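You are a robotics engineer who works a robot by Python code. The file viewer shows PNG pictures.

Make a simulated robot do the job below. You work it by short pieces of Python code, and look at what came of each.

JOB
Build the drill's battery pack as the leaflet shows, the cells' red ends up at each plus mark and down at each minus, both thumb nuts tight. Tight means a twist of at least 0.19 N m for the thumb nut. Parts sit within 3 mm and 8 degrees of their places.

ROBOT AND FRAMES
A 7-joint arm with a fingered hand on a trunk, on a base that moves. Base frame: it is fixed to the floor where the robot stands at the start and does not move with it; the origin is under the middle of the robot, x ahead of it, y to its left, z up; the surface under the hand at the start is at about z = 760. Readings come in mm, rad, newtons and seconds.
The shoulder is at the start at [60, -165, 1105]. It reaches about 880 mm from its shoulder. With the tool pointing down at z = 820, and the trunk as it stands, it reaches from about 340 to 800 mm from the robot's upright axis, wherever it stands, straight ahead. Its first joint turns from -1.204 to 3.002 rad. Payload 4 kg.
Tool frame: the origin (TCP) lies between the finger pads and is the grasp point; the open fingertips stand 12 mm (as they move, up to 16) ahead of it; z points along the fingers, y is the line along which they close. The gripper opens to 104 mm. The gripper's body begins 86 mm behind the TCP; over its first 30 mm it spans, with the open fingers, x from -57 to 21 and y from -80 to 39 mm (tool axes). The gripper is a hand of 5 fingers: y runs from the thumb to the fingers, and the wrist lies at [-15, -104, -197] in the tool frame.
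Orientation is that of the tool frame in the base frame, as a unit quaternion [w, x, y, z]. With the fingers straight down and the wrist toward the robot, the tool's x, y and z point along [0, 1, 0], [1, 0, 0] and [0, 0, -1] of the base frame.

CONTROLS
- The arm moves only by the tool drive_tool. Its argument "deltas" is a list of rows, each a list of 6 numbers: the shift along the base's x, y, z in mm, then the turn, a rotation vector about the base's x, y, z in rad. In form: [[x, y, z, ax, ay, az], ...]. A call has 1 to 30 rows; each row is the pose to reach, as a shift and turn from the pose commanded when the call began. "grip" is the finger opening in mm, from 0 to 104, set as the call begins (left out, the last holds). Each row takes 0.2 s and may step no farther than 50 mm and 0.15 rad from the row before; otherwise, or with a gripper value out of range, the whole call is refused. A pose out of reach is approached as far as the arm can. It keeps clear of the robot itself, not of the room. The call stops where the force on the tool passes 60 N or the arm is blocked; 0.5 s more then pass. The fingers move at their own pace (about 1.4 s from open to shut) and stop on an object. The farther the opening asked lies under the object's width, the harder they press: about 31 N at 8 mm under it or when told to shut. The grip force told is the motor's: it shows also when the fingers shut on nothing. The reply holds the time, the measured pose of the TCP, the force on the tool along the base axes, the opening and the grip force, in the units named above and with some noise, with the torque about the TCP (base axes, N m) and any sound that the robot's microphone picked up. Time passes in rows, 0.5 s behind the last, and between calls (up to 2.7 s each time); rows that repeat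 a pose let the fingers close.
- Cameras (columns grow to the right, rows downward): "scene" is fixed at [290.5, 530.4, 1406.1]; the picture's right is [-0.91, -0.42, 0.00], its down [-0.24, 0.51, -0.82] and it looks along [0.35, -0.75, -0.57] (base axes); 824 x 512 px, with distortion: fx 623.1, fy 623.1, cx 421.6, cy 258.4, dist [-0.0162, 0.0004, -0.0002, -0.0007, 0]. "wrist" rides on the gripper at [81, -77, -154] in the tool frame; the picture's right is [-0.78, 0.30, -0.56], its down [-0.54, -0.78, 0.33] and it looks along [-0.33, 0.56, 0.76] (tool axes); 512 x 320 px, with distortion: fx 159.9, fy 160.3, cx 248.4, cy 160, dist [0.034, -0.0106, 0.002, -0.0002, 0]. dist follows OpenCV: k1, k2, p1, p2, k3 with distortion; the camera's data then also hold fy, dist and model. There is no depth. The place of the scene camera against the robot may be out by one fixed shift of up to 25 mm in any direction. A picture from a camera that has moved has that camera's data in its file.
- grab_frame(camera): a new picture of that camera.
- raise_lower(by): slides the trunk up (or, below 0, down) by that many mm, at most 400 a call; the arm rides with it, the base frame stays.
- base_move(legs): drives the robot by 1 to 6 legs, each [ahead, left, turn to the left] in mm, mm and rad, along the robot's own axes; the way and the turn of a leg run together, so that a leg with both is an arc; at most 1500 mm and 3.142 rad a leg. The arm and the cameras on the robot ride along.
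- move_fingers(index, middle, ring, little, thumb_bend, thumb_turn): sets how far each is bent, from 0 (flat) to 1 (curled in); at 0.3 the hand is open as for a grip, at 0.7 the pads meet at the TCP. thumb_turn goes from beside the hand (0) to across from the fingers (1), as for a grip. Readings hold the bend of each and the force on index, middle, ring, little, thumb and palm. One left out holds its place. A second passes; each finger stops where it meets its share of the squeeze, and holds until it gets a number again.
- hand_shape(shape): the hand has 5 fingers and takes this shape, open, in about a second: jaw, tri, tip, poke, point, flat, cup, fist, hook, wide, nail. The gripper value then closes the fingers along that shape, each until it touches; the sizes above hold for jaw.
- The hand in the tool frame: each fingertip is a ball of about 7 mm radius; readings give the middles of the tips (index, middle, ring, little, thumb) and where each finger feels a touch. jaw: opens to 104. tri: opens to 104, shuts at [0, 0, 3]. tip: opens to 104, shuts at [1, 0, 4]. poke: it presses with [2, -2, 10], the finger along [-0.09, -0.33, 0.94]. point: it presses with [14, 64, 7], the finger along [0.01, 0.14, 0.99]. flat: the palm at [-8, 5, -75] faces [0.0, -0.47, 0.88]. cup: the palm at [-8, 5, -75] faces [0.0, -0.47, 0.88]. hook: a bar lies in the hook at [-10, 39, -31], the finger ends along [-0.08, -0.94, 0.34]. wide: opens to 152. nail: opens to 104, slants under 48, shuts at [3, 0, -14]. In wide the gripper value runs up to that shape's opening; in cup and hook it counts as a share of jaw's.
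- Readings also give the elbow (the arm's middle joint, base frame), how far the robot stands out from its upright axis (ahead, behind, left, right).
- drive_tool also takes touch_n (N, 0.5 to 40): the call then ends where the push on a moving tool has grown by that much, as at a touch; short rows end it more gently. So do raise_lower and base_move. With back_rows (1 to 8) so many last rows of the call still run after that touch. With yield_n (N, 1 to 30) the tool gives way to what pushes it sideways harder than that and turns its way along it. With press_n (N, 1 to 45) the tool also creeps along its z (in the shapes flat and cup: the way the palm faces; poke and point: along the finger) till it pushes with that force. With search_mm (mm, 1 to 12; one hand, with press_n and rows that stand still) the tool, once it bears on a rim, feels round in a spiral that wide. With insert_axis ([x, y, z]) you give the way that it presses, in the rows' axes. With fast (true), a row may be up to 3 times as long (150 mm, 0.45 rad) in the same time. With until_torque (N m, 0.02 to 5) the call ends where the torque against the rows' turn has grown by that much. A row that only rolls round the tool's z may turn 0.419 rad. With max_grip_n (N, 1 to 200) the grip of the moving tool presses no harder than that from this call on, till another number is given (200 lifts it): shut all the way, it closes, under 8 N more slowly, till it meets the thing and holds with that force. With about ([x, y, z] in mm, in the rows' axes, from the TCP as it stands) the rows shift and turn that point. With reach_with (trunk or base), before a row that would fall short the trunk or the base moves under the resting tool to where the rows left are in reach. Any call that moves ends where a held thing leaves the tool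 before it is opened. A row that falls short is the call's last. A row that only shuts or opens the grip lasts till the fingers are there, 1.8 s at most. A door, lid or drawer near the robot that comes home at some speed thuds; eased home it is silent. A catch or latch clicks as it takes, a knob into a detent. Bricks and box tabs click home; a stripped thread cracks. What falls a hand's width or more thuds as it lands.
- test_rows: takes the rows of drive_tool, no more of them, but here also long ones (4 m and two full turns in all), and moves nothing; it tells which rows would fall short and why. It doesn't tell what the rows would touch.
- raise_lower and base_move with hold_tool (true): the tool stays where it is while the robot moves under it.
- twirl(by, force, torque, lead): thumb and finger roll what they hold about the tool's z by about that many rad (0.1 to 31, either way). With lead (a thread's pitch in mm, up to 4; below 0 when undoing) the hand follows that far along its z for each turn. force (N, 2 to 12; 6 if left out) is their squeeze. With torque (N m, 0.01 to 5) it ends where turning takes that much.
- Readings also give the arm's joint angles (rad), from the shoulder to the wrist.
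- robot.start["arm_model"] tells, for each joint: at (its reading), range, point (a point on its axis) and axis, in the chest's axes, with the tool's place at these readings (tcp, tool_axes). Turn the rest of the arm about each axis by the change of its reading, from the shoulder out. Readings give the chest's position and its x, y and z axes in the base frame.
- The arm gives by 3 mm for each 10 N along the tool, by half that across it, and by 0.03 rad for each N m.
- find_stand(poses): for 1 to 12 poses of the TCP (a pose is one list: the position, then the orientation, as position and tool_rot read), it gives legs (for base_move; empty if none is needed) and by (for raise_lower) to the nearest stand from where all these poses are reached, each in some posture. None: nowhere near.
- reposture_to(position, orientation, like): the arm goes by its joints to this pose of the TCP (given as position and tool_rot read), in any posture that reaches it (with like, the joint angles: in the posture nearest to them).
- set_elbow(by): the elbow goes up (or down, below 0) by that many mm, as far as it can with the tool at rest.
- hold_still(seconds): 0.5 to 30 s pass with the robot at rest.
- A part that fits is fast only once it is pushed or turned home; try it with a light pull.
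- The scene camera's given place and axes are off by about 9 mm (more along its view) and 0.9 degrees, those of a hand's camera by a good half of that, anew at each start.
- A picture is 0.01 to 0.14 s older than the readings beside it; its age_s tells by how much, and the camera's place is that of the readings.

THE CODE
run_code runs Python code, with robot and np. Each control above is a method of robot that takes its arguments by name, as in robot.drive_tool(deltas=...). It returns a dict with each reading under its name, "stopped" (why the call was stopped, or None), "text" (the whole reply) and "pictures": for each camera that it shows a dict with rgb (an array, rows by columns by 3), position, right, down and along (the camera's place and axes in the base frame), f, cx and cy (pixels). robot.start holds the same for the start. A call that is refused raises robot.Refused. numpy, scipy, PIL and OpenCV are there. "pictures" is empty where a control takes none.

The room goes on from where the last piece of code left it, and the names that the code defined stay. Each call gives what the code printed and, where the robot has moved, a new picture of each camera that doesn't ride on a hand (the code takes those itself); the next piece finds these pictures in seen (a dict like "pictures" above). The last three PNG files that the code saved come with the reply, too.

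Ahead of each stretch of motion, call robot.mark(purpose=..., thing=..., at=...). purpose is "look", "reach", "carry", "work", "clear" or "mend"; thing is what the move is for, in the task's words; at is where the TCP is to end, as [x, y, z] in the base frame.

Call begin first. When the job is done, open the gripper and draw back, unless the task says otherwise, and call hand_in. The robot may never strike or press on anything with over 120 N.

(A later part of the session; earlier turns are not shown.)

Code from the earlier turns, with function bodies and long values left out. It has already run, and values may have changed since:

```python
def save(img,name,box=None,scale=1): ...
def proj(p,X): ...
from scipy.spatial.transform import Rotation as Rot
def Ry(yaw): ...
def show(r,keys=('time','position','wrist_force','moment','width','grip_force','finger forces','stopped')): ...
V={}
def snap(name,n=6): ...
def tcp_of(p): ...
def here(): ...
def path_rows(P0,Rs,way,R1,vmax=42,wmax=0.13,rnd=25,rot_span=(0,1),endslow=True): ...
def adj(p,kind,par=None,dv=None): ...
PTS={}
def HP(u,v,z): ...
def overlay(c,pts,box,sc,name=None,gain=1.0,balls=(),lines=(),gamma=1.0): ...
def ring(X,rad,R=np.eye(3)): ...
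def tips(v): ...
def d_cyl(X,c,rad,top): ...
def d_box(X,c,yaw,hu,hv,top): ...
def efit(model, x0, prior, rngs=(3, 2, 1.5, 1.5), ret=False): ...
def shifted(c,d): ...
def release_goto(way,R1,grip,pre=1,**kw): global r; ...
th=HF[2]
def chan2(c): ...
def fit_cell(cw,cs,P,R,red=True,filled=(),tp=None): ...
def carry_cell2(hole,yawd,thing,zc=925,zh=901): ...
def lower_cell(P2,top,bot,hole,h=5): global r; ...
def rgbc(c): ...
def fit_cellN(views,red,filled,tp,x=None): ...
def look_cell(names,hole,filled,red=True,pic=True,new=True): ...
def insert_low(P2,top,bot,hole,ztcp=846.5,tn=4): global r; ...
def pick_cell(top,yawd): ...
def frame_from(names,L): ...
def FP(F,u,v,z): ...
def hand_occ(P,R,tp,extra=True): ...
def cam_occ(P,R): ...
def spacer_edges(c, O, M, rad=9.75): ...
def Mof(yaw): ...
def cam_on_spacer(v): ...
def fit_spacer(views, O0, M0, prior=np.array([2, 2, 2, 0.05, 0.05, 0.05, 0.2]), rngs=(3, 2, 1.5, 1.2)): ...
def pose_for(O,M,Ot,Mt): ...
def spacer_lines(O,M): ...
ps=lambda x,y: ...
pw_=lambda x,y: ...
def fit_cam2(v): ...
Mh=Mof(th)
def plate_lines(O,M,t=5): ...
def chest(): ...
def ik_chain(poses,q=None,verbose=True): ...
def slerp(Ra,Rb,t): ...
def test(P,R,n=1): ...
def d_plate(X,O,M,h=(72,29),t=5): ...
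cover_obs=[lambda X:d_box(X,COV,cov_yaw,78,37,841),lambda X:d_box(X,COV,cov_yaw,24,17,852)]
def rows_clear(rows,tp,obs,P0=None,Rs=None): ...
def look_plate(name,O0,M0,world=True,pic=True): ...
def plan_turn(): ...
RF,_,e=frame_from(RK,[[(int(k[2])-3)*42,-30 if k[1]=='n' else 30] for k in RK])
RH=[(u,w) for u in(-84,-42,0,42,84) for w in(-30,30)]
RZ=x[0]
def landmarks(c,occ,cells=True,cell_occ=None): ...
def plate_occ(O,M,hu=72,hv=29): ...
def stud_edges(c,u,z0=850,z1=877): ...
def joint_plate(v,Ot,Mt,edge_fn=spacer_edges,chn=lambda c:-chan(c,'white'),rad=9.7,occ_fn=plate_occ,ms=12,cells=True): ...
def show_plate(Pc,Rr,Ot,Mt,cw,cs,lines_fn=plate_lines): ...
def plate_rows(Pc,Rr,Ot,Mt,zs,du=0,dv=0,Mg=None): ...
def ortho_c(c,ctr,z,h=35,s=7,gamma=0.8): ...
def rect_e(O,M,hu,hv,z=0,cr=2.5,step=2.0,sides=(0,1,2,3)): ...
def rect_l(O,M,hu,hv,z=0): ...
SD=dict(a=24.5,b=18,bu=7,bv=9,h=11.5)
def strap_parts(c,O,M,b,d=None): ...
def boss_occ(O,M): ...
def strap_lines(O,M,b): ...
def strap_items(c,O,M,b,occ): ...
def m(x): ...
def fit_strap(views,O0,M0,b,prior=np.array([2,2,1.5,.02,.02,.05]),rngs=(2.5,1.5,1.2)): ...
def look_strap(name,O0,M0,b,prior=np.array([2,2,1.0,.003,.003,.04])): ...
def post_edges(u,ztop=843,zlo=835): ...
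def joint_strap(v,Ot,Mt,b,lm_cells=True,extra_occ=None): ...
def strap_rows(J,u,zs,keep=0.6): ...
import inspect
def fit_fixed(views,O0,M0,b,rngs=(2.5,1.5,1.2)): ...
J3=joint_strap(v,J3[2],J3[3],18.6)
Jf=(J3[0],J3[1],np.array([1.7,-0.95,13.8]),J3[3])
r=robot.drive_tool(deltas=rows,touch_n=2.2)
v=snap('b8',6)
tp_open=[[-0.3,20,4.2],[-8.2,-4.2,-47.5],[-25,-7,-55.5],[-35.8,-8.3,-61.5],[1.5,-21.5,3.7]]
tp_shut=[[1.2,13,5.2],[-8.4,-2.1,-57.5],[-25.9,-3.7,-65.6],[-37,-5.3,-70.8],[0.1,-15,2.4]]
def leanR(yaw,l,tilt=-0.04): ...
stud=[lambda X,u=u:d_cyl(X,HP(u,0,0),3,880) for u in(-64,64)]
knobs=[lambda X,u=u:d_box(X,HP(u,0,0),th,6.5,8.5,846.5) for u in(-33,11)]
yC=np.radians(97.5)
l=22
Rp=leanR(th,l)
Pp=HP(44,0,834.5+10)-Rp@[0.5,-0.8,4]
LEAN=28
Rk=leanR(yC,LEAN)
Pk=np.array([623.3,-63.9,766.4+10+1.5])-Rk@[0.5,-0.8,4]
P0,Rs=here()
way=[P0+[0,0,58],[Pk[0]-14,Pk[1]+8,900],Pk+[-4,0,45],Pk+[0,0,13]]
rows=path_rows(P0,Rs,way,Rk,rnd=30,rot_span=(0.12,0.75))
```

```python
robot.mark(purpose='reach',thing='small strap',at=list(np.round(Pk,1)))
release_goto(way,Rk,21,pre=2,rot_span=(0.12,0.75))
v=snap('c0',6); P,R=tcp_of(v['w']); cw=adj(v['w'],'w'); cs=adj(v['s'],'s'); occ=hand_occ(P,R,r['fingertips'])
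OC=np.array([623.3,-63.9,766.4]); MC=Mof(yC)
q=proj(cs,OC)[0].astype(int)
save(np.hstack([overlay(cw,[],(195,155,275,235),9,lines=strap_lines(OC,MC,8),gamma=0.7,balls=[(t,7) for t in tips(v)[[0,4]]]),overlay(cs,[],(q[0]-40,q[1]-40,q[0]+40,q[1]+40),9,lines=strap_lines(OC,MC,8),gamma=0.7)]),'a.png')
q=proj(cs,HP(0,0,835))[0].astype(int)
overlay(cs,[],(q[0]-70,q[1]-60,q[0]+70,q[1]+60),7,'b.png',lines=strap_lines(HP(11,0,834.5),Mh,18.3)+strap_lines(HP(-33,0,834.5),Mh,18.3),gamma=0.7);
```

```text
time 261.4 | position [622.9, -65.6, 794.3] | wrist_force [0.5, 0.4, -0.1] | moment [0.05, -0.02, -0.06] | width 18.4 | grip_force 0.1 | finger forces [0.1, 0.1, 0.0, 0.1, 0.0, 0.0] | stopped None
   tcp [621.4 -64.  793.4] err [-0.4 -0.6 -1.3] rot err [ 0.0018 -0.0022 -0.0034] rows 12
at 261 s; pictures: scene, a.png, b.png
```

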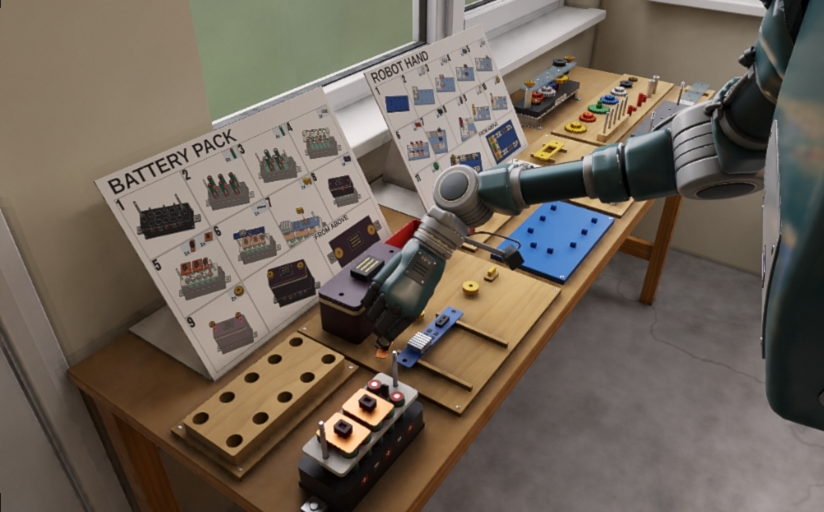

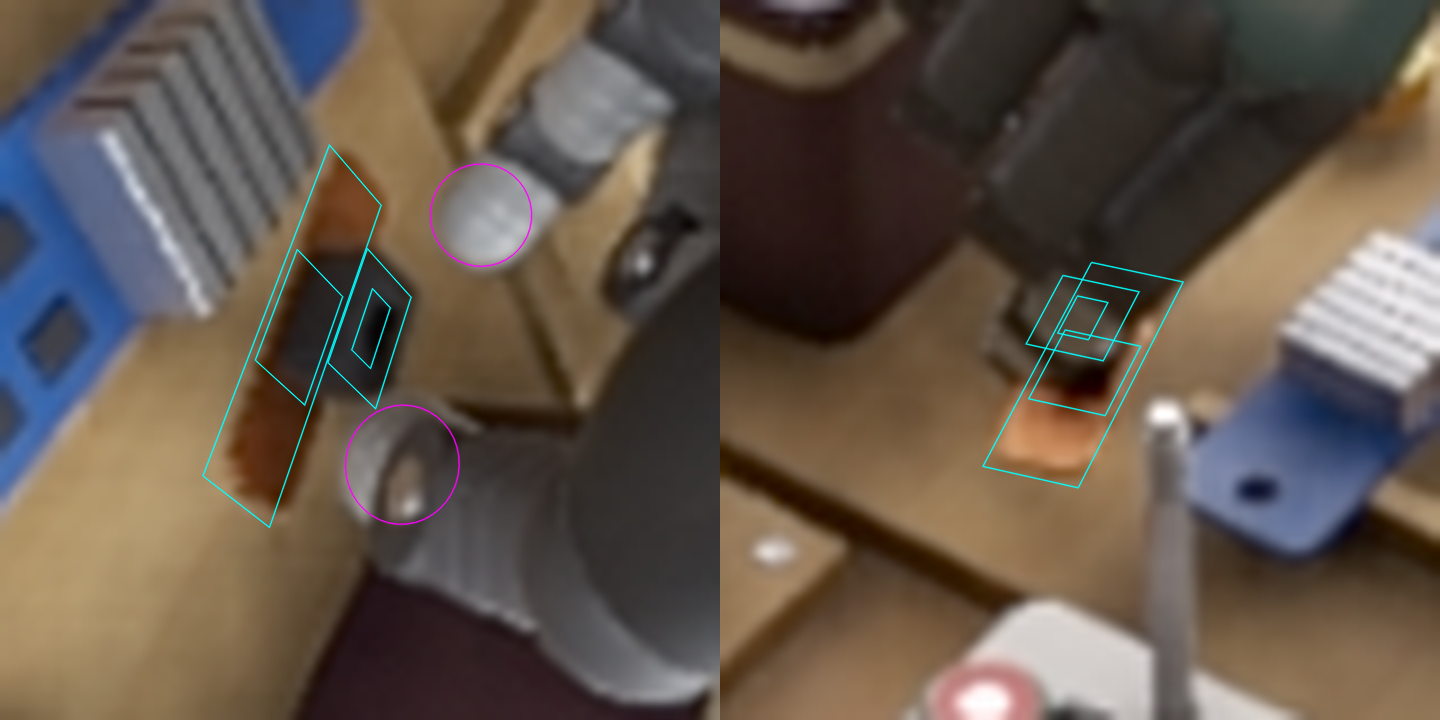

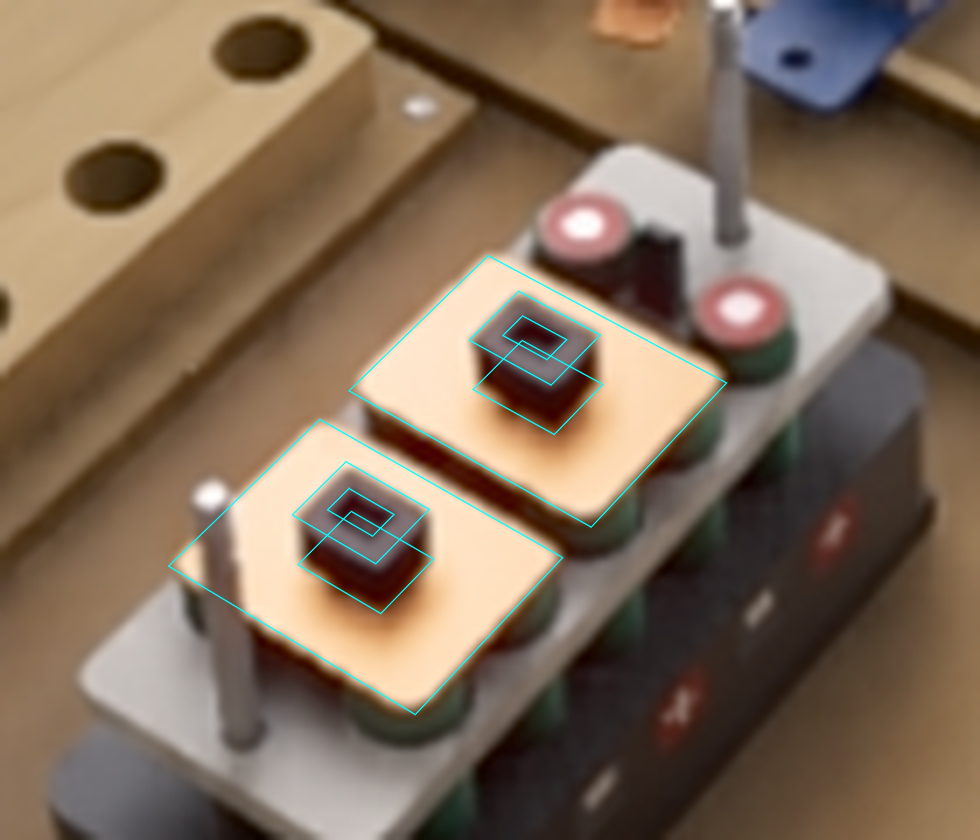

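```python
csb=adj(V['b2']['s'],'s'); csb['rgb']=np.mean([V[k]['s']['rgb'] for k in('b2','b3','b4','b5')],0)
views=[(csb,None),(cw,occ)]
its=[(c,rgbc(c),strap_items(c,OC,MC,7.5,o)) for c,o in views]
def m(x):
    O=OC+x[:3]; M=Mof(yC+x[3]); d=dict(SD,a=x[4]); out=[]
    for k,(c,ch,ms_) in enumerate(its):
        c2=shifted(c,np.r_[x[6:9],0,0,0]) if k==1 else c
        out+=[(c2,ch,*[e[m_] for e in p_],6) for p_,m_ in zip(strap_parts(c2,O,M,x[5],d),ms_) if m_.any()]
    return out
x,i=efit(m,np.array([0.5,0,0,0,23.5,7.3,0,0,-0.5]),np.array([2,2,.3,.05,2,1,1,1,1]),(2.5,1.5,1.2)); print(np.round(x,3),i)
OC2=OC+x[:3]; MC2=Mof(yC+x[3]); aC,bC=x[4],x[5]
SDL=dict(SD); SD['a']=aC
c2=shifted(cw,np.r_[x[6:9],0,0,0]); q=proj(csb,OC)[0].astype(int)
save(np.hstack([overlay(c2,[],(195,155,275,235),9,lines=strap_lines(OC2,MC2,bC),gamma=0.7),overlay(csb,[],(q[0]-26,q[1]-26,q[0]+26,q[1]+26),720/52,lines=strap_lines(OC2,MC2,bC),gamma=0.7)]),'a.png')
print(OC2,np.round(R.T@(OC2-P-x[6:9]),2),r['fingertips'])
```

```text
[ 1.465 -2.613  0.062  0.025 24.677  7.292  5.321 -0.668 -4.599] (134, 140, 0.18)
[624.76476798 -66.51328587 766.46227096] [12.38 -2.48 18.6 ] [[0.5, 17.2, 3.9], [-8.9, -3.7, -48.0], [-24.4, -7.6, -54.4], [-36.5, -7.9, -61.8], [0.2, -19.1, 2.8]]
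at 261 s; pictures: a.png
```

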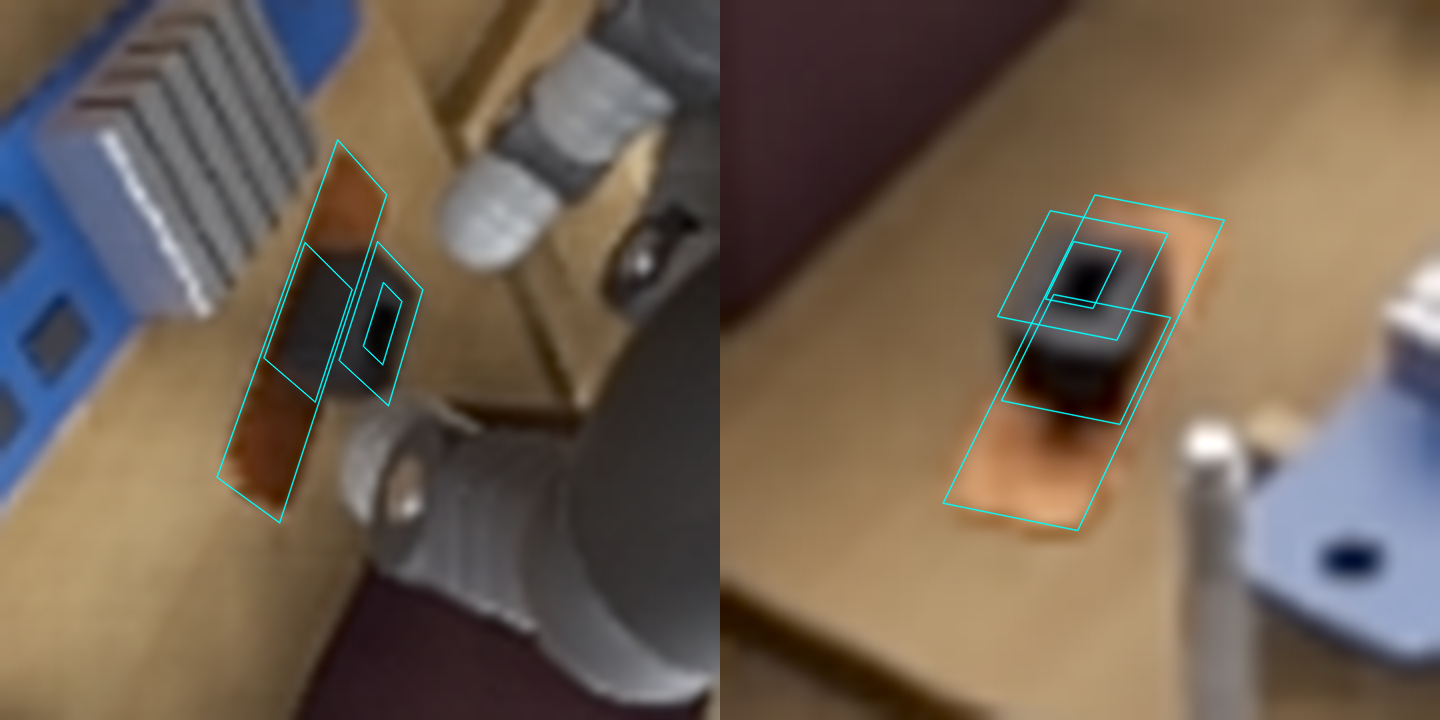

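```python
src=inspect.getsource(efit).replace("[(x-x0)/prior])","[np.tile((x-x0)/prior,NP_)/np.sqrt(NP_)])").replace("o.fun[:-len(x)]","o.fun[:-len(x)*NP_]")
NP_=40; efit_old=efit; exec(src)
LM=landmarks(cw,occ,False); print([len(l[1]) for l in LM])
def m(x):
    O=OC+x[:3]; M=Mof(yC+x[3]); d=dict(SD,a=x[4]); out=[]
    for k,(c,ch,ms_) in enumerate(its):
        c2=shifted(c,x[6:12]) if k==1 else c
        out+=[(c2,ch,*[e[m_] for e in p_],6) for p_,m_ in zip(strap_parts(c2,O,M,x[5],d),ms_) if m_.any()]
    return out+[(shifted(cw,x[6:12]),*l) for l in LM]
x,i=efit(m,np.array([1,-2,0,0,24.7,7.5,0,0,-1,0,0,0]),np.array([2,2,.3,.05,1,.5,.8,.8,.8,.003,.003,.003]),(2.5,1.5,1.2)); print(np.round(x,3),i)
OC2=OC+x[:3]; MC2=Mof(yC+x[3]); aC,bC=x[4],x[5]
SD['a']=aC
c2=shifted(cw,x[6:12]); q=proj(csb,OC)[0].astype(int)
save(np.hstack([overlay(c2,[],(195,155,275,235),9,lines=strap_lines(OC2,MC2,bC),gamma=0.7),overlay(csb,[],(q[0]-26,q[1]-26,q[0]+26,q[1]+26),720/52,lines=strap_lines(OC2,MC2,bC),gamma=0.7)]),'a.png')
Q=Rot.from_rotvec(x[9:12]).as_matrix(); Pc=cw['position']+x[6:9]+Q@(P-cw['position']); Rr=Q@R
print(OC2,Pc,np.round(Rr.T@(OC2-Pc),2))
overlay(c2,[PTS['bL'],PTS['bR'],PTS['stR'],PTS['stL'],PTS['scr_rack'],PTS['scrNL']],(0,0,512,320),3,'b.png',gamma=0.7,lines=[ring(FP(RF,u,w,RZ),9.25) for u,w in RH]);
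```

```text
[17]
[ 0.804 -0.914  1.097  0.024 25.362  7.458  0.279 -2.043 -1.052  0.004 -0.003 -0.001] (151, 157, 0.2)
[624.10436703 -64.814324   767.49743128] [622.05435268 -65.76991836 793.20069076] [10.32 -0.48 23.65]
at 261 s; pictures: a.png, b.png
```

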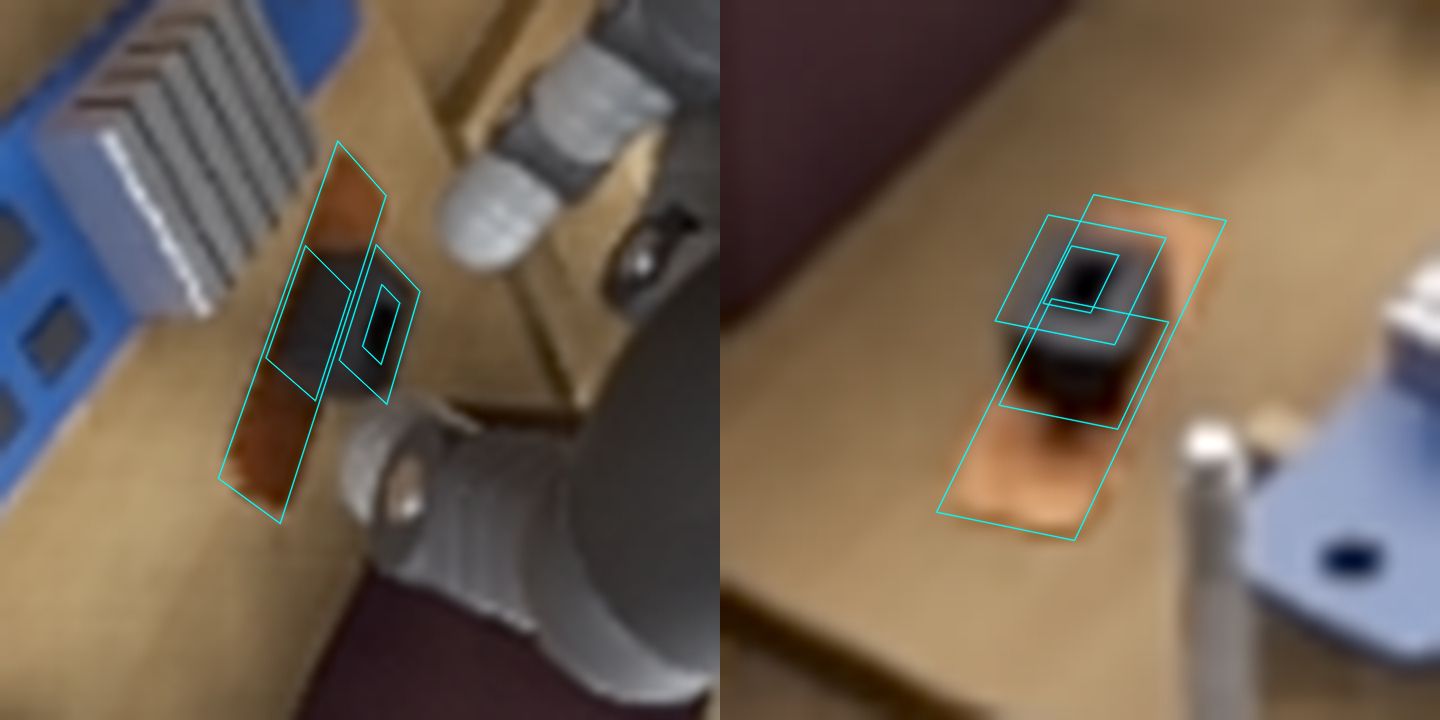

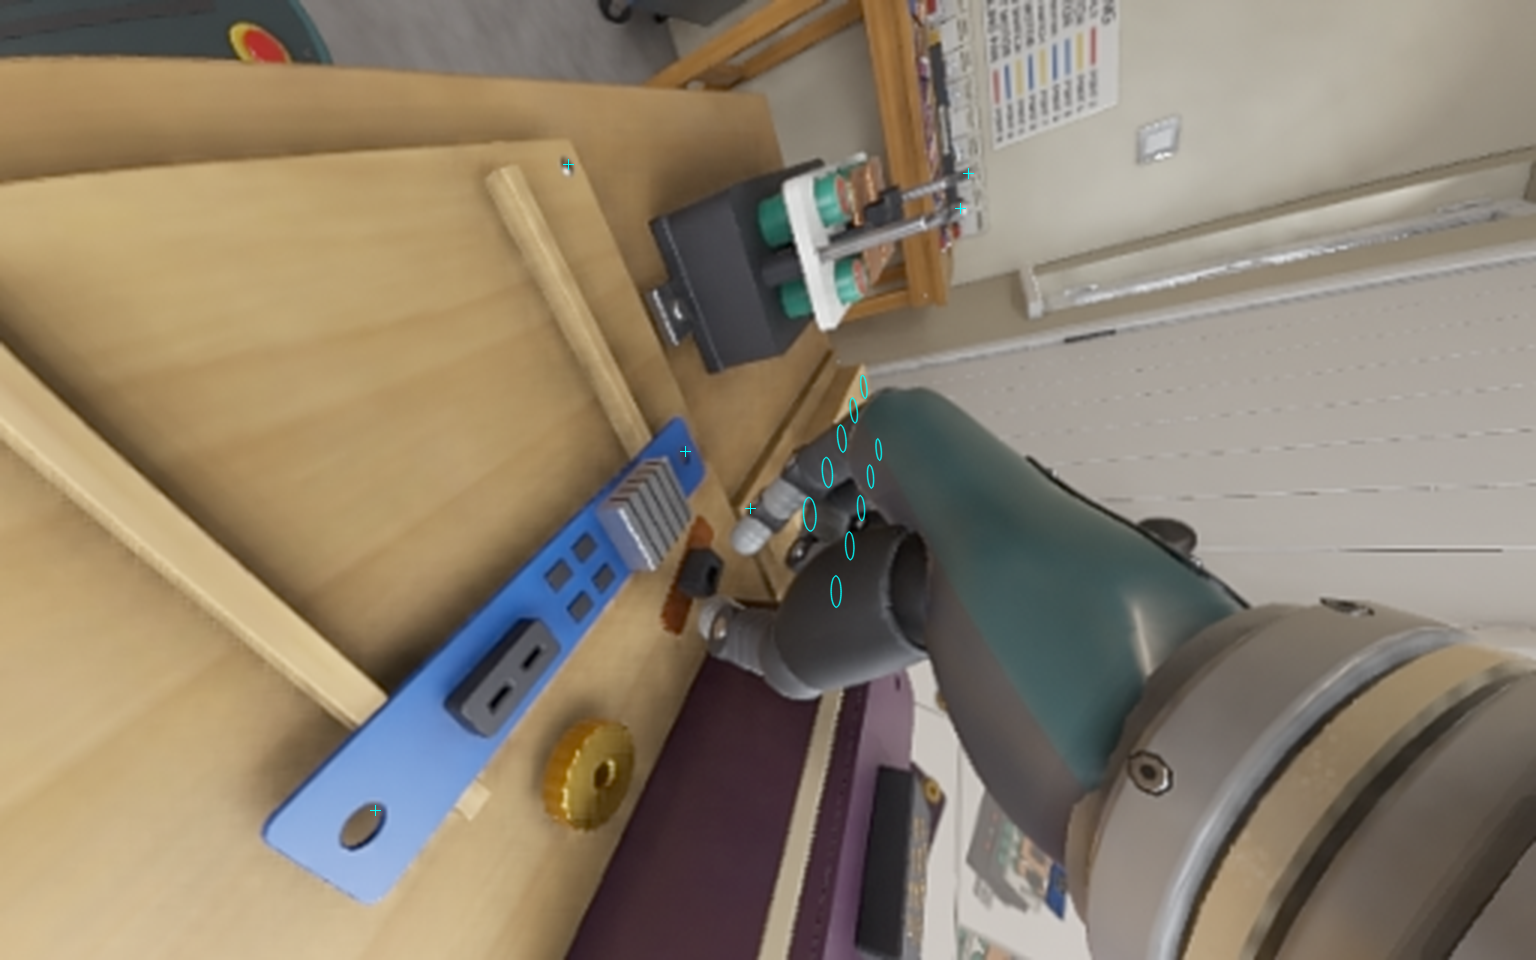

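```python
pin=Pc+Rr@[0.4,-0.9,3.5]; d=OC2-pin; print(d)
d[2]=0
rows=[list(d*k+[0,0,-z])+[0,0,0.02*k] for k,z in [(0.6,1.5),(1,4),(1,7),(1,9.5),(1,11),(1,12.5),(1,14),(1,15.5)]]
r=robot.drive_tool(deltas=rows,grip=28,touch_n=1.8); show(r)
v=snap('c1',6); P,R=tcp_of(v['w']); cw=adj(v['w'],'w'); occ=hand_occ(P,R,r['fingertips']); print(P,r['fingertips'])
ims=[]
for dz in (-1,0,1):
    O,M2,x,i=fit_fixed([(cw,occ)],OC2+[0,0.5,dz],MC2,bC); print(dz,np.round(x,3),i,np.round(R.T@(O-P),2),'vs pinch',np.round(MC2.T@(O-P-R@[0.4,-0.9,3.5]),2))
    ims.append(overlay(cw,[],(205,150,285,230),7,lines=strap_lines(O,M2,bC),gamma=0.7,balls=[(t,7) for t in tips(v)[[0,4]]]))
save(np.hstack(ims),'a.png')
```

```text
[  0.65509866   1.53388916 -22.39572484]
time 263.3 | position [623.6, -63.3, 784.3] | wrist_force [-0.6, -0.2, 0.7] | moment [-0.03, 0.0, 0.0] | width 25.8 | grip_force 0.0 | finger forces [0.0, 0.0, 0.0, 0.0, 0.3, 0.1] | stopped stopped in row 7: the force on the tool changed by as much as was asked; the commanded pose now lies on the row's line, as far along as the tool got
   >> touch: [-, -, -, -, [4.3, -25.0, 12.4]] / stopped in row 7: the force on the tool changed by as much as was asked; the commanded pose now lies on the row's line, as far along as the tool got
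[623.38334738 -62.47106638 783.62472577] [[0.7, 21.4, 4.0], [-7.5, -3.9, -47.3], [-24.4, -7.6, -54.4], [-36.5, -7.9, -61.8], [-0.4, -21.7, 2.4]]
-1 [ 1.004  2.871 -0.014] (69, 69, 0.19) [ 6.46  0.09 15.99] vs pinch [  0.57   1.53 -13.82]
0 [-0.104  1.887 -0.006] (68, 68, 0.18) [ 7.07 -0.68 14.49] vs pinch [ -0.68   0.73 -12.82]
1 [-1.266  0.96  -0.001] (67, 67, 0.19) [ 7.71 -1.39 12.98] vs pinch [ -1.97  -0.01 -11.82]
at 263 s; pictures: scene, a.png
```

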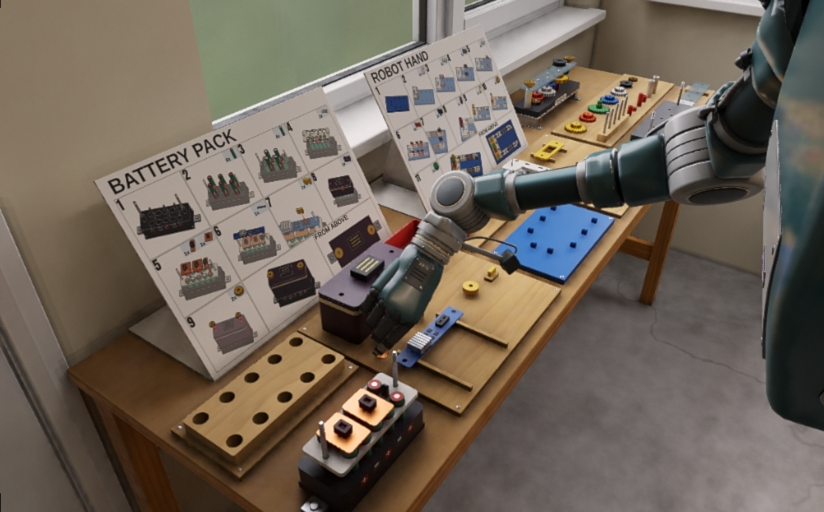

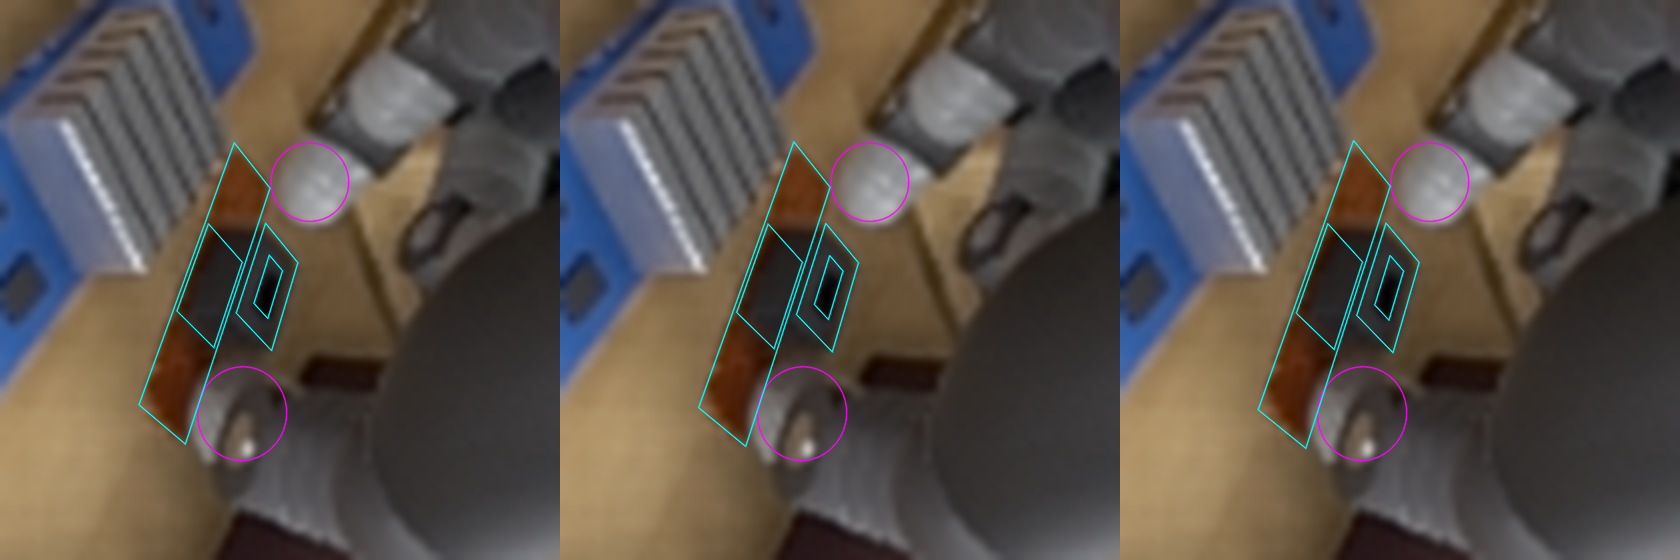

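```python
sh=MC2[:,0]*-1.7
rows=[list(sh+[0,0,z])+[0,0,0] for z in (0.9,0.9,0.4,0,-0.2)]
r=robot.drive_tool(deltas=rows,grip=0,max_grip_n=6); show(r)
v=snap('c2',6); P,R=tcp_of(v['w']); cw=adj(v['w'],'w'); occ=hand_occ(P,R,r['fingertips']); print(P,r['fingertips'])
ims=[]
for dz in (0,1,2):
    O,M2,x,i=fit_fixed([(cw,occ)],OC2+[-dz,2-dz,dz],MC2,bC); print(dz,np.round(x,3),i,np.round(R.T@(O-P),2),'vs pinch',np.round(MC2.T@(O-P-R@[0.4,-0.9,3.5]),2),'knob top in tool',np.round(R.T@(O+[0,0,11.8]-P),2))
    ims.append(overlay(cw,[],(205,150,285,230),7,lines=strap_lines(O,M2,bC),gamma=0.6))
save(np.hstack(ims),'a.png')
```

```text
time 264.9 | position [622.2, -64.5, 782.7] | wrist_force [-0.7, 0.4, -1.8] | moment [-0.05, 0.01, -0.02] | width 11.6 | grip_force 6.0 | finger forces [6.2, 0.0, 0.1, 0.0, 6.2, 0.0] | stopped None
   >> touch: [[-0.6, 7.1, 3.5], -, -, -, [-0.7, -11.6, 2.7]]
[620.91712316 -62.45191224 782.89961184] [[1.3, 12.5, 3.9], [-8.4, -2.8, -53.7], [-24.7, -7.0, -61.1], [-35.7, -8.0, -66.6], [-0.5, -15.9, 3.5]]
0 [-1.961  1.098  0.008] (51, 54, 0.3) [ 6.1  -0.07 14.21] vs pinch [  0.03   1.31 -12.09] knob top in tool [0.54 0.4  3.82]
1 [-2.232  1.517  0.018] (53, 56, 0.31) [ 6.81 -0.42 12.68] vs pinch [ -1.32   0.93 -11.09] knob top in tool [1.25 0.06 2.29]
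2 [-2.43   1.981  0.01 ] (51, 56, 0.18) [ 7.45 -0.73 11.19] vs pinch [ -2.58   0.59 -10.09] knob top in tool [ 1.89 -0.26  0.8 ]
at 265 s; pictures: scene, a.png
```

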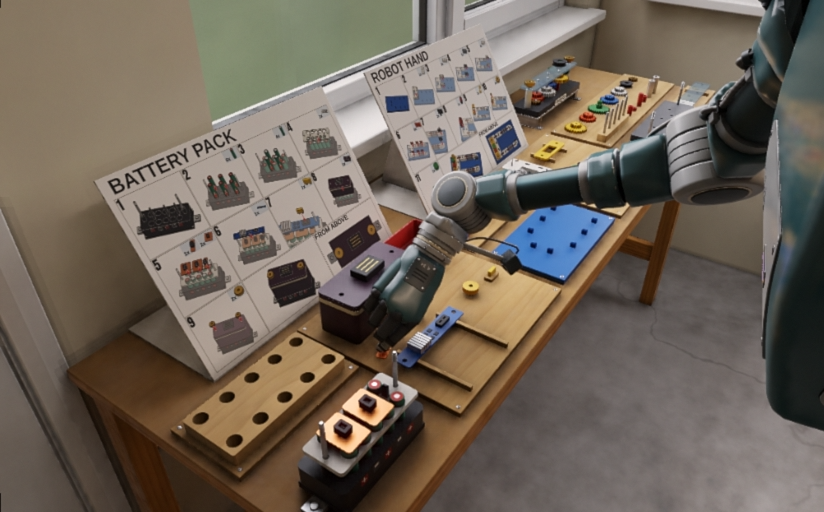

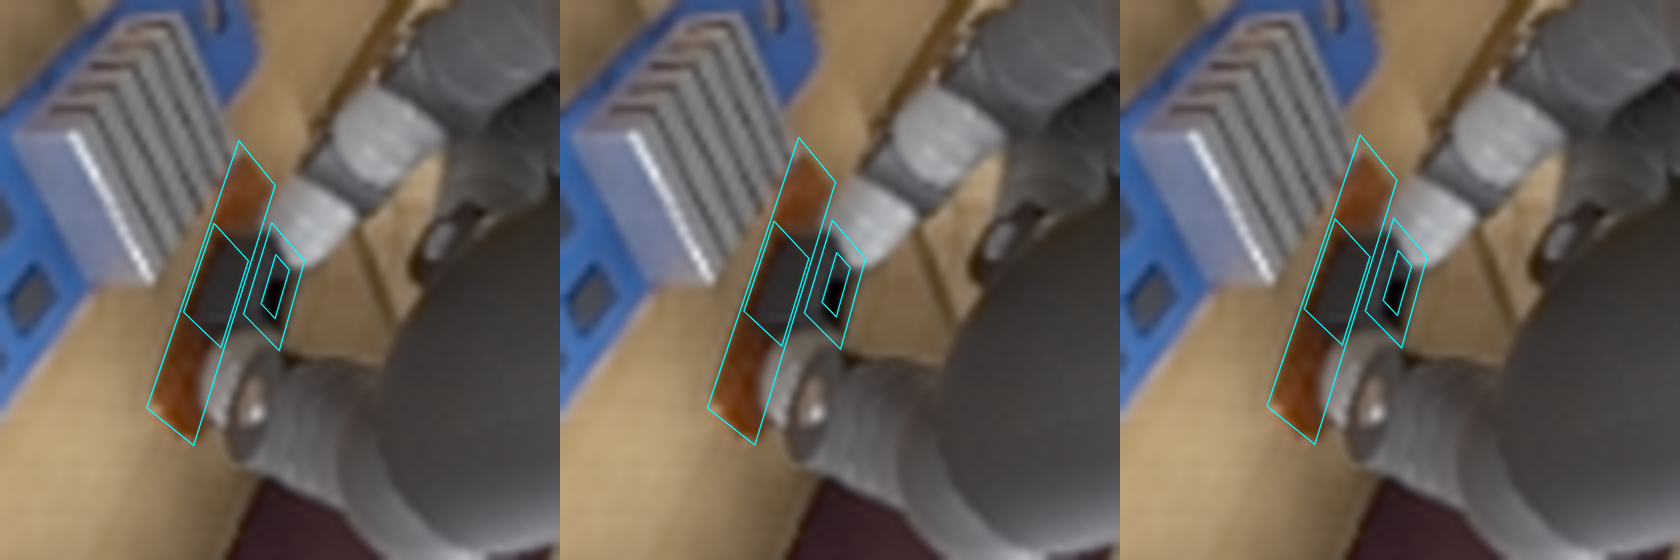

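```python
OtC=np.array([6.8,-2.3,12.7]); MtC=R.T@MC2
Rg=Mh@MtC.T; Pg=HP(44,0,851)-Rg@OtC; print(Pg,np.round(Rot.from_matrix(Rg@R.T).as_rotvec(),3))
way=[P+[-2,0,45],[P[0]-22,P[1]+30,906],[Pg[0],Pg[1],908],Pg]
rows=path_rows(P,R,way,Rg,vmax=30,rnd=26,rot_span=(0.25,0.85))
print(len(rows),rows_clear(rows,r['fingertips'],stud),rows_clear(rows,r['fingertips'],cover_obs))
print([np.round(Mh.T@(P+d[:3]+Rot.from_rotvec(d[3:]).as_matrix()@R@OtC-HP(0,0,0))) .tolist() for d in rows])
```

```text
[555.92790765  66.17740826 865.48655118] [-0.    -0.    -1.891]
30 [77.1, 77.0, 76.9, 76.8, 76.4, 75.4, 73.7, 71.0, 67.5, 63.1, 61.0, 60.9, 61.8, 64.3, 66.5, 63.9, 57.2, 47.1, 35.7, 25.8, 18.7, 16.1, 15.7, 15.4, 14.0, 12.2, 11.8, 11.8, 11.8, 11.8] [11.3, 12.6, 15.2, 19.2, 21.6, 22.2, 23.2, 24.7, 26.7, 30.2, 37.2, 45.9, 55.4, 63.6, 72.5, 81.1, 88.8, 95.7, 99.0, 99.0, 99.0, 99.0, 99.0, 99.0, 99.0, 99.0, 99.0, 99.0, 99.0, 99.0]
[[162.0, 87.0, 772.0], [162.0, 87.0, 778.0], [162.0, 87.0, 784.0], [162.0, 87.0, 790.0], [162.0, 86.0, 798.0], [161.0, 85.0, 806.0], [160.0, 84.0, 815.0], [158.0, 82.0, 824.0], [155.0, 79.0, 834.0], [152.0, 76.0, 843.0], [149.0, 73.0, 853.0], [146.0, 69.0, 863.0], [142.0, 66.0, 873.0], [136.0, 61.0, 882.0], [128.0, 55.0, 888.0], [119.0, 49.0, 891.0], [109.0, 42.0, 892.0], [99.0, 36.0, 892.0], [90.0, 30.0, 893.0], [81.0, 23.0, 893.0], [72.0, 18.0, 893.0], [63.0, 12.0, 893.0], [55.0, 7.0, 892.0], [48.0, 3.0, 888.0], [45.0, 1.0, 881.0], [44.0, 0.0, 873.0], [44.0, -0.0, 866.0], [44.0, -0.0, 860.0], [44.0, -0.0, 855.0], [44.0, -0.0, 851.0]]
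at 265 s; pictures: none, as the robot has not moved
```

```python
rows=path_rows(P,R,way,Rg,vmax=30,wmax=0.145,rnd=26,rot_span=(0.14,0.92))
c1,c2_=rows_clear(rows,r['fingertips'],stud),rows_clear(rows,r['fingertips'],cover_obs); print(len(rows),min(c1),min(c2_))
assert min(c1)>8 and min(c2_)>8
robot.mark(purpose='carry',thing='small strap',at=list(np.round(Pg-[0,0,16],1)))
r=robot.drive_tool(deltas=rows.tolist()); show(r); print(r['fingertips'])
v=snap('c3',10); J=joint_strap(v,OtC,MtC,bC,extra_occ=[plate_occ(HP(u,0,836),Mh,20,27) for u in(-33,11)])
```

```text
22 11.7 11.4
time 269.7 | position [558.3, 66.1, 866.3] | wrist_force [0.1, 0.6, -0.2] | moment [0.02, 0.01, 0.01] | width 12.3 | grip_force 5.4 | finger forces [6.7, 0.0, 0.1, 0.0, 6.5, 0.0] | stopped None
   >> touch: [[0.7, 8.2, 3.9], -, -, -, [0.5, -10.3, 3.1]]
[[1.3, 12.5, 3.9], [-7.4, -1.7, -58.7], [-25.0, -3.4, -65.8], [-37.7, -4.4, -71.0], [1.5, -16.4, 3.0]]
hand corr [-0.21  1.65  0.07] [-0.0026 -0.0039  0.0001] (313, 315, 0.16) n lm [200, 25, 4] [np.int64(41), np.int64(10), np.int64(9)] [np.int64(25), np.int64(0), np.int64(1)]
in tool [ 7.26 -1.01 12.82] [0.01  0.486 0.028] | in holder [ 41.16   2.47 850.11] [ 0.036  -0.0056 -0.0284]
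at 270 s; pictures: scene, a.png
```

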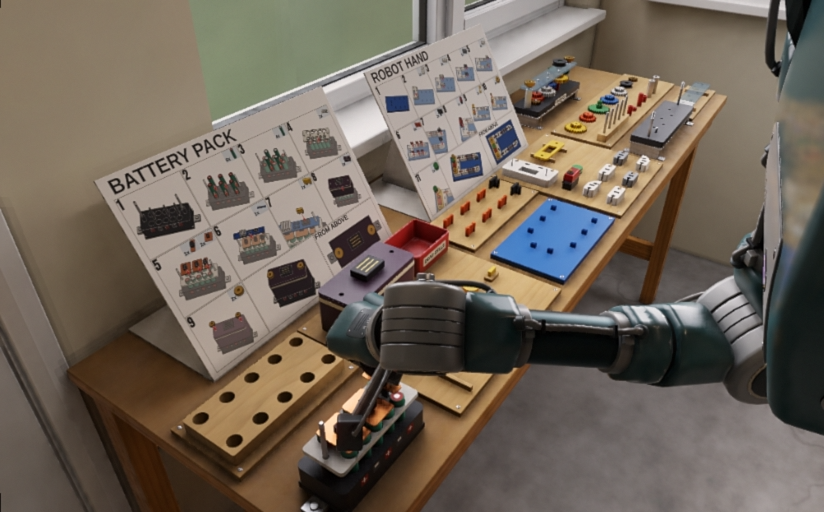

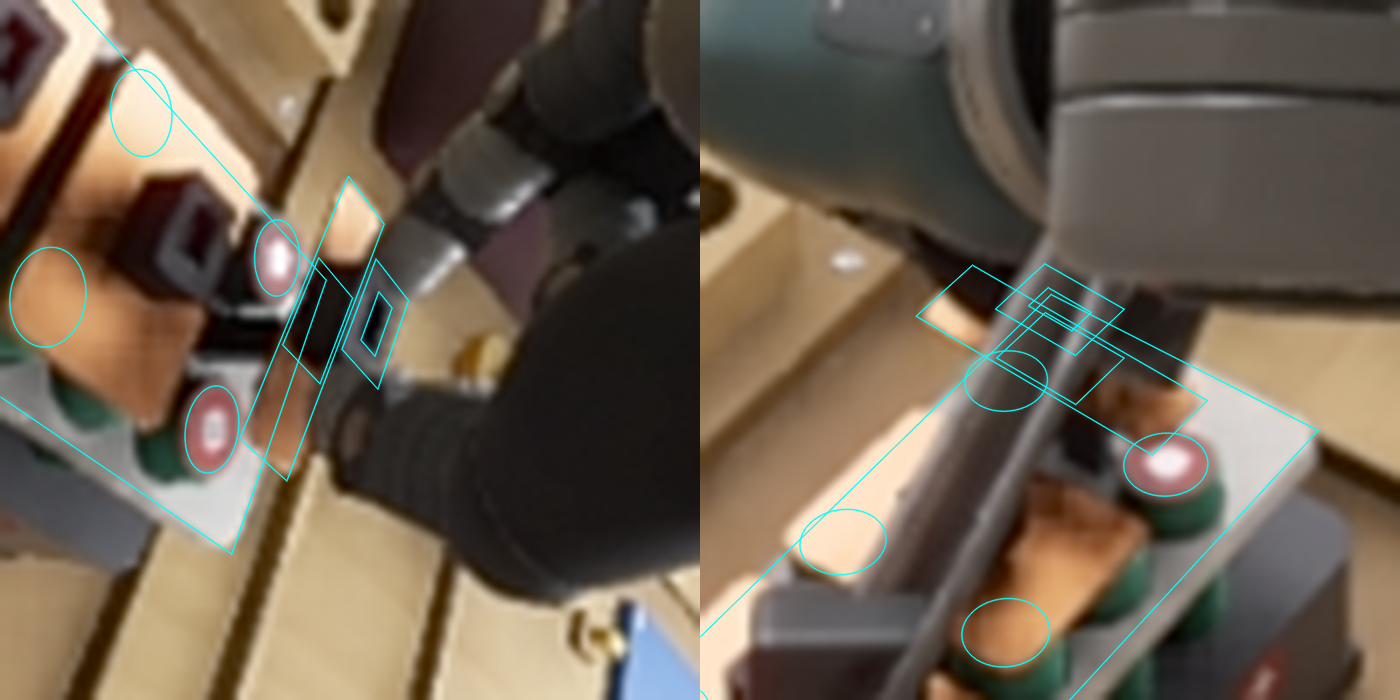

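```python
XO=[plate_occ(HP(u,0,836),Mh,20,27) for u in(-33,11)]
for k in range(2): J=joint_strap(v,J[2],J[3],bC,extra_occ=XO)
Pc,Rr,o_,m_=J; O,M=Pc+Rr@o_,Rr@m_
cs=adj(v['s'],'s'); q=proj(cs,O)[0].astype(int)
save(np.hstack([overlay(cs,[],(q[0]-30,q[1]-25,q[0]+30,q[1]+35),12,lines=strap_lines(O,M,bC)[:1],gamma=0.6),overlay(cs,[],(q[0]-30,q[1]-25,q[0]+30,q[1]+35),12,gamma=0.6)]),'b.png')
```

```text
hand corr [-0.4   1.53 -0.03] [-0.0023 -0.0046  0.0004] (312, 314, 0.16) n lm [200, 25, 4] [np.int64(40), np.int64(10), np.int64(10)] [np.int64(24), np.int64(0), np.int64(1)]
in tool [ 7.26 -0.72 13.09] [0.011 0.483 0.031] | in holder [ 41.36   2.72 849.77] [ 0.0366 -0.0073 -0.0313]
hand corr [-0.37  1.56 -0.02] [-0.0023 -0.0045  0.0003] (312, 315, 0.16) n lm [200, 25, 4] [np.int64(40), np.int64(10), np.int64(10)] [np.int64(24), np.int64(0), np.int64(2)]
in tool [ 7.15 -0.65 13.32] [0.009 0.482 0.03 ] | in holder [ 41.54   2.8  849.63] [ 0.0383 -0.0091 -0.0296]
at 270 s; pictures: a.png, b.png
```

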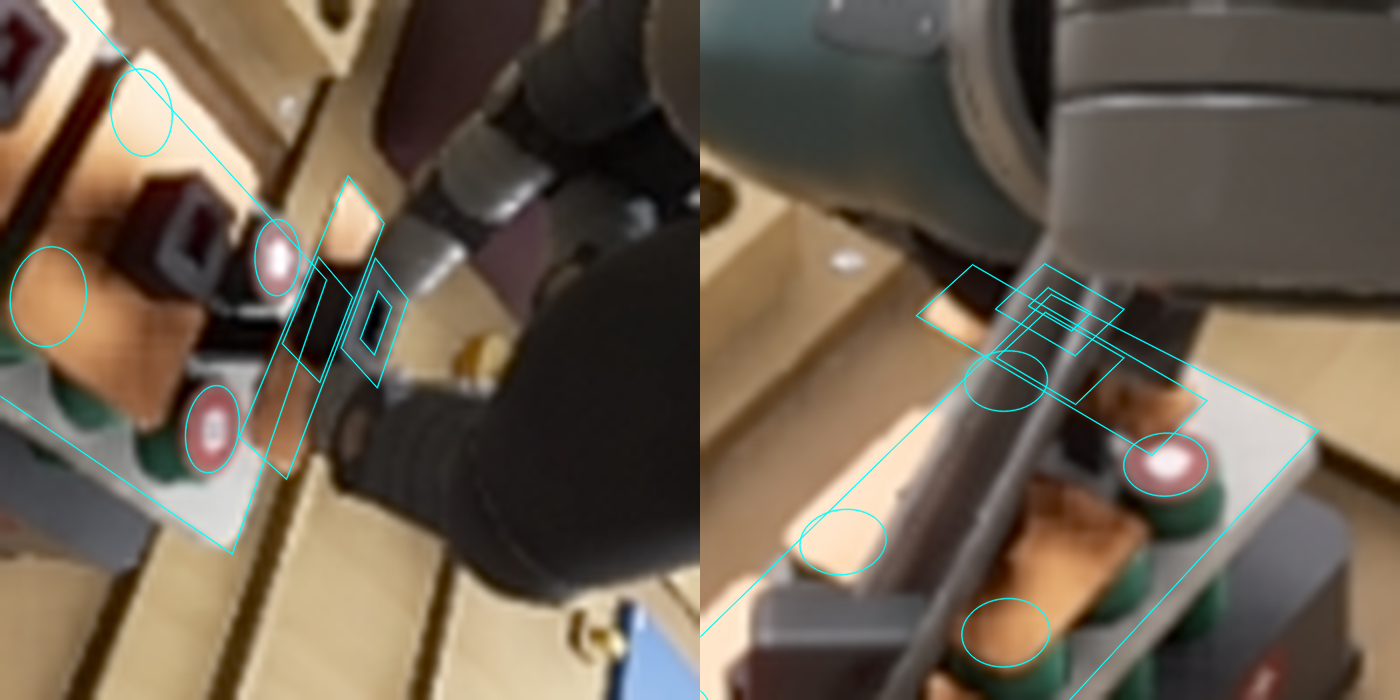

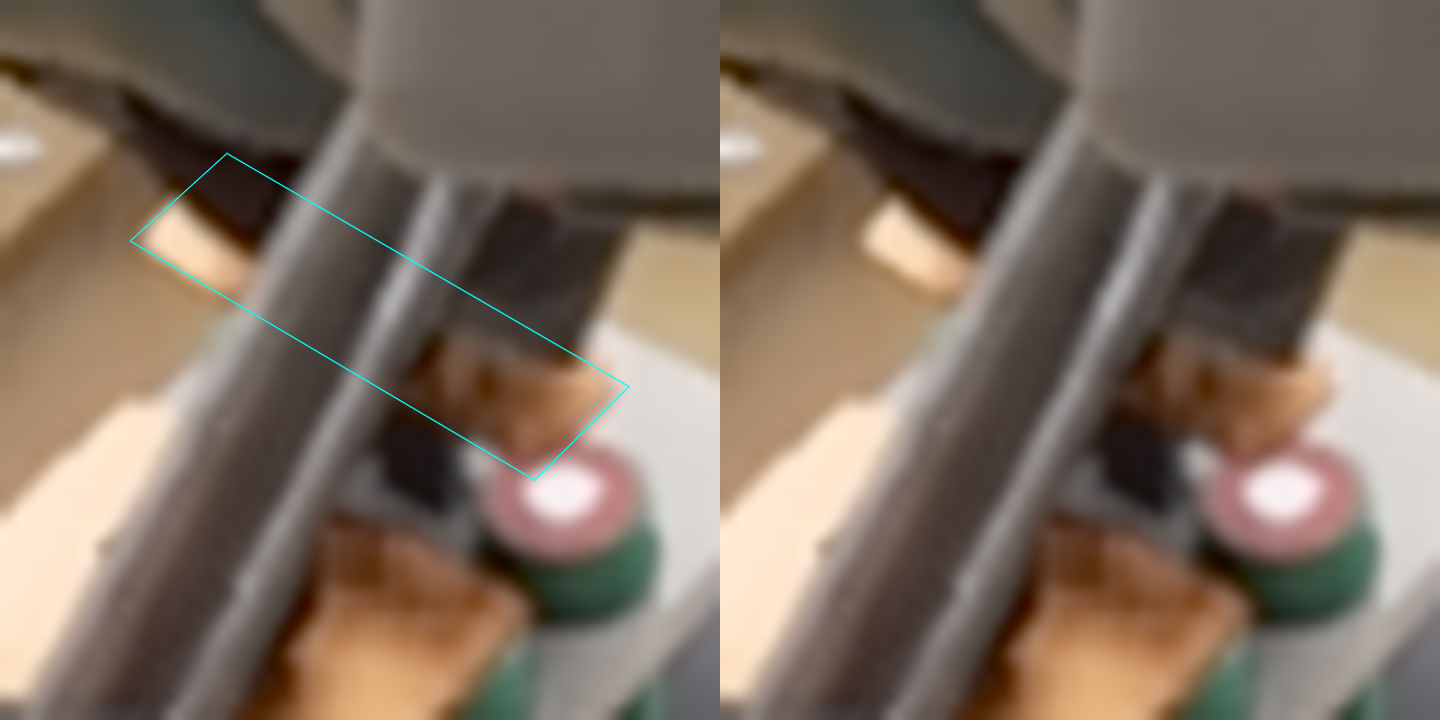

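```python
Jf=(J[0],J[1],np.array([7.25,-0.9,13.0]),J[3])
rows=strap_rows(Jf,44,[849.5,848,846.5,845,843.5,842,840.5,838.5,836.5,834.8,833.5,832.5],keep=0.5)
print(np.round(rows[1],3), rows_clear(np.array(rows),r['fingertips'],stud))
r=robot.drive_tool(deltas=rows,touch_n=2.0); show(r)
v=snap('c4',8); J=joint_strap(v,Jf[2],Jf[3],bC,extra_occ=XO); print(here()[0])
```

```text
[-2.668 -2.339 -1.86   0.007  0.018  0.03 ] [12.4, 12.4, 12.4, 12.4, 12.4, 12.4, 12.4, 12.4, 12.4, 12.4, 12.4, 12.4]
time 272.8 | position [555.7, 63.4, 850.2] | wrist_force [-0.4, -0.6, 1.7] | moment [0.01, -0.03, 0.04] | width 12.4 | grip_force 6.9 | finger forces [6.6, 0.0, 0.0, 0.0, 7.0, 0.0] | stopped stopped in row 12: the force on the tool changed by as much as was asked; the commanded pose now lies on the row's line, as far along as the tool got
   >> touch: [[1.5, 7.2, 4.4], -, -, -, [0.3, -9.9, 2.1]] / stopped in row 12: the force on the tool changed by as much as was asked; the commanded pose now lies on the row's line, as far along as the tool got
hand corr [-0.33  2.87 -0.37] [-0.0019 -0.0038 -0.0003] (275, 297, 0.16) n lm [200, 12, 4] [np.int64(40), np.int64(10), np.int64(11)] [np.int64(15), np.int64(0), np.int64(5)]
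in tool [ 7.1  -0.44 13.11] [0.024 0.48  0.031] | in holder [ 43.38   0.48 834.3 ] [ 0.0089 -0.0065 -0.0088]
[554.85524914  64.18138907 849.07909029]
at 273 s; pictures: scene, a.png
```

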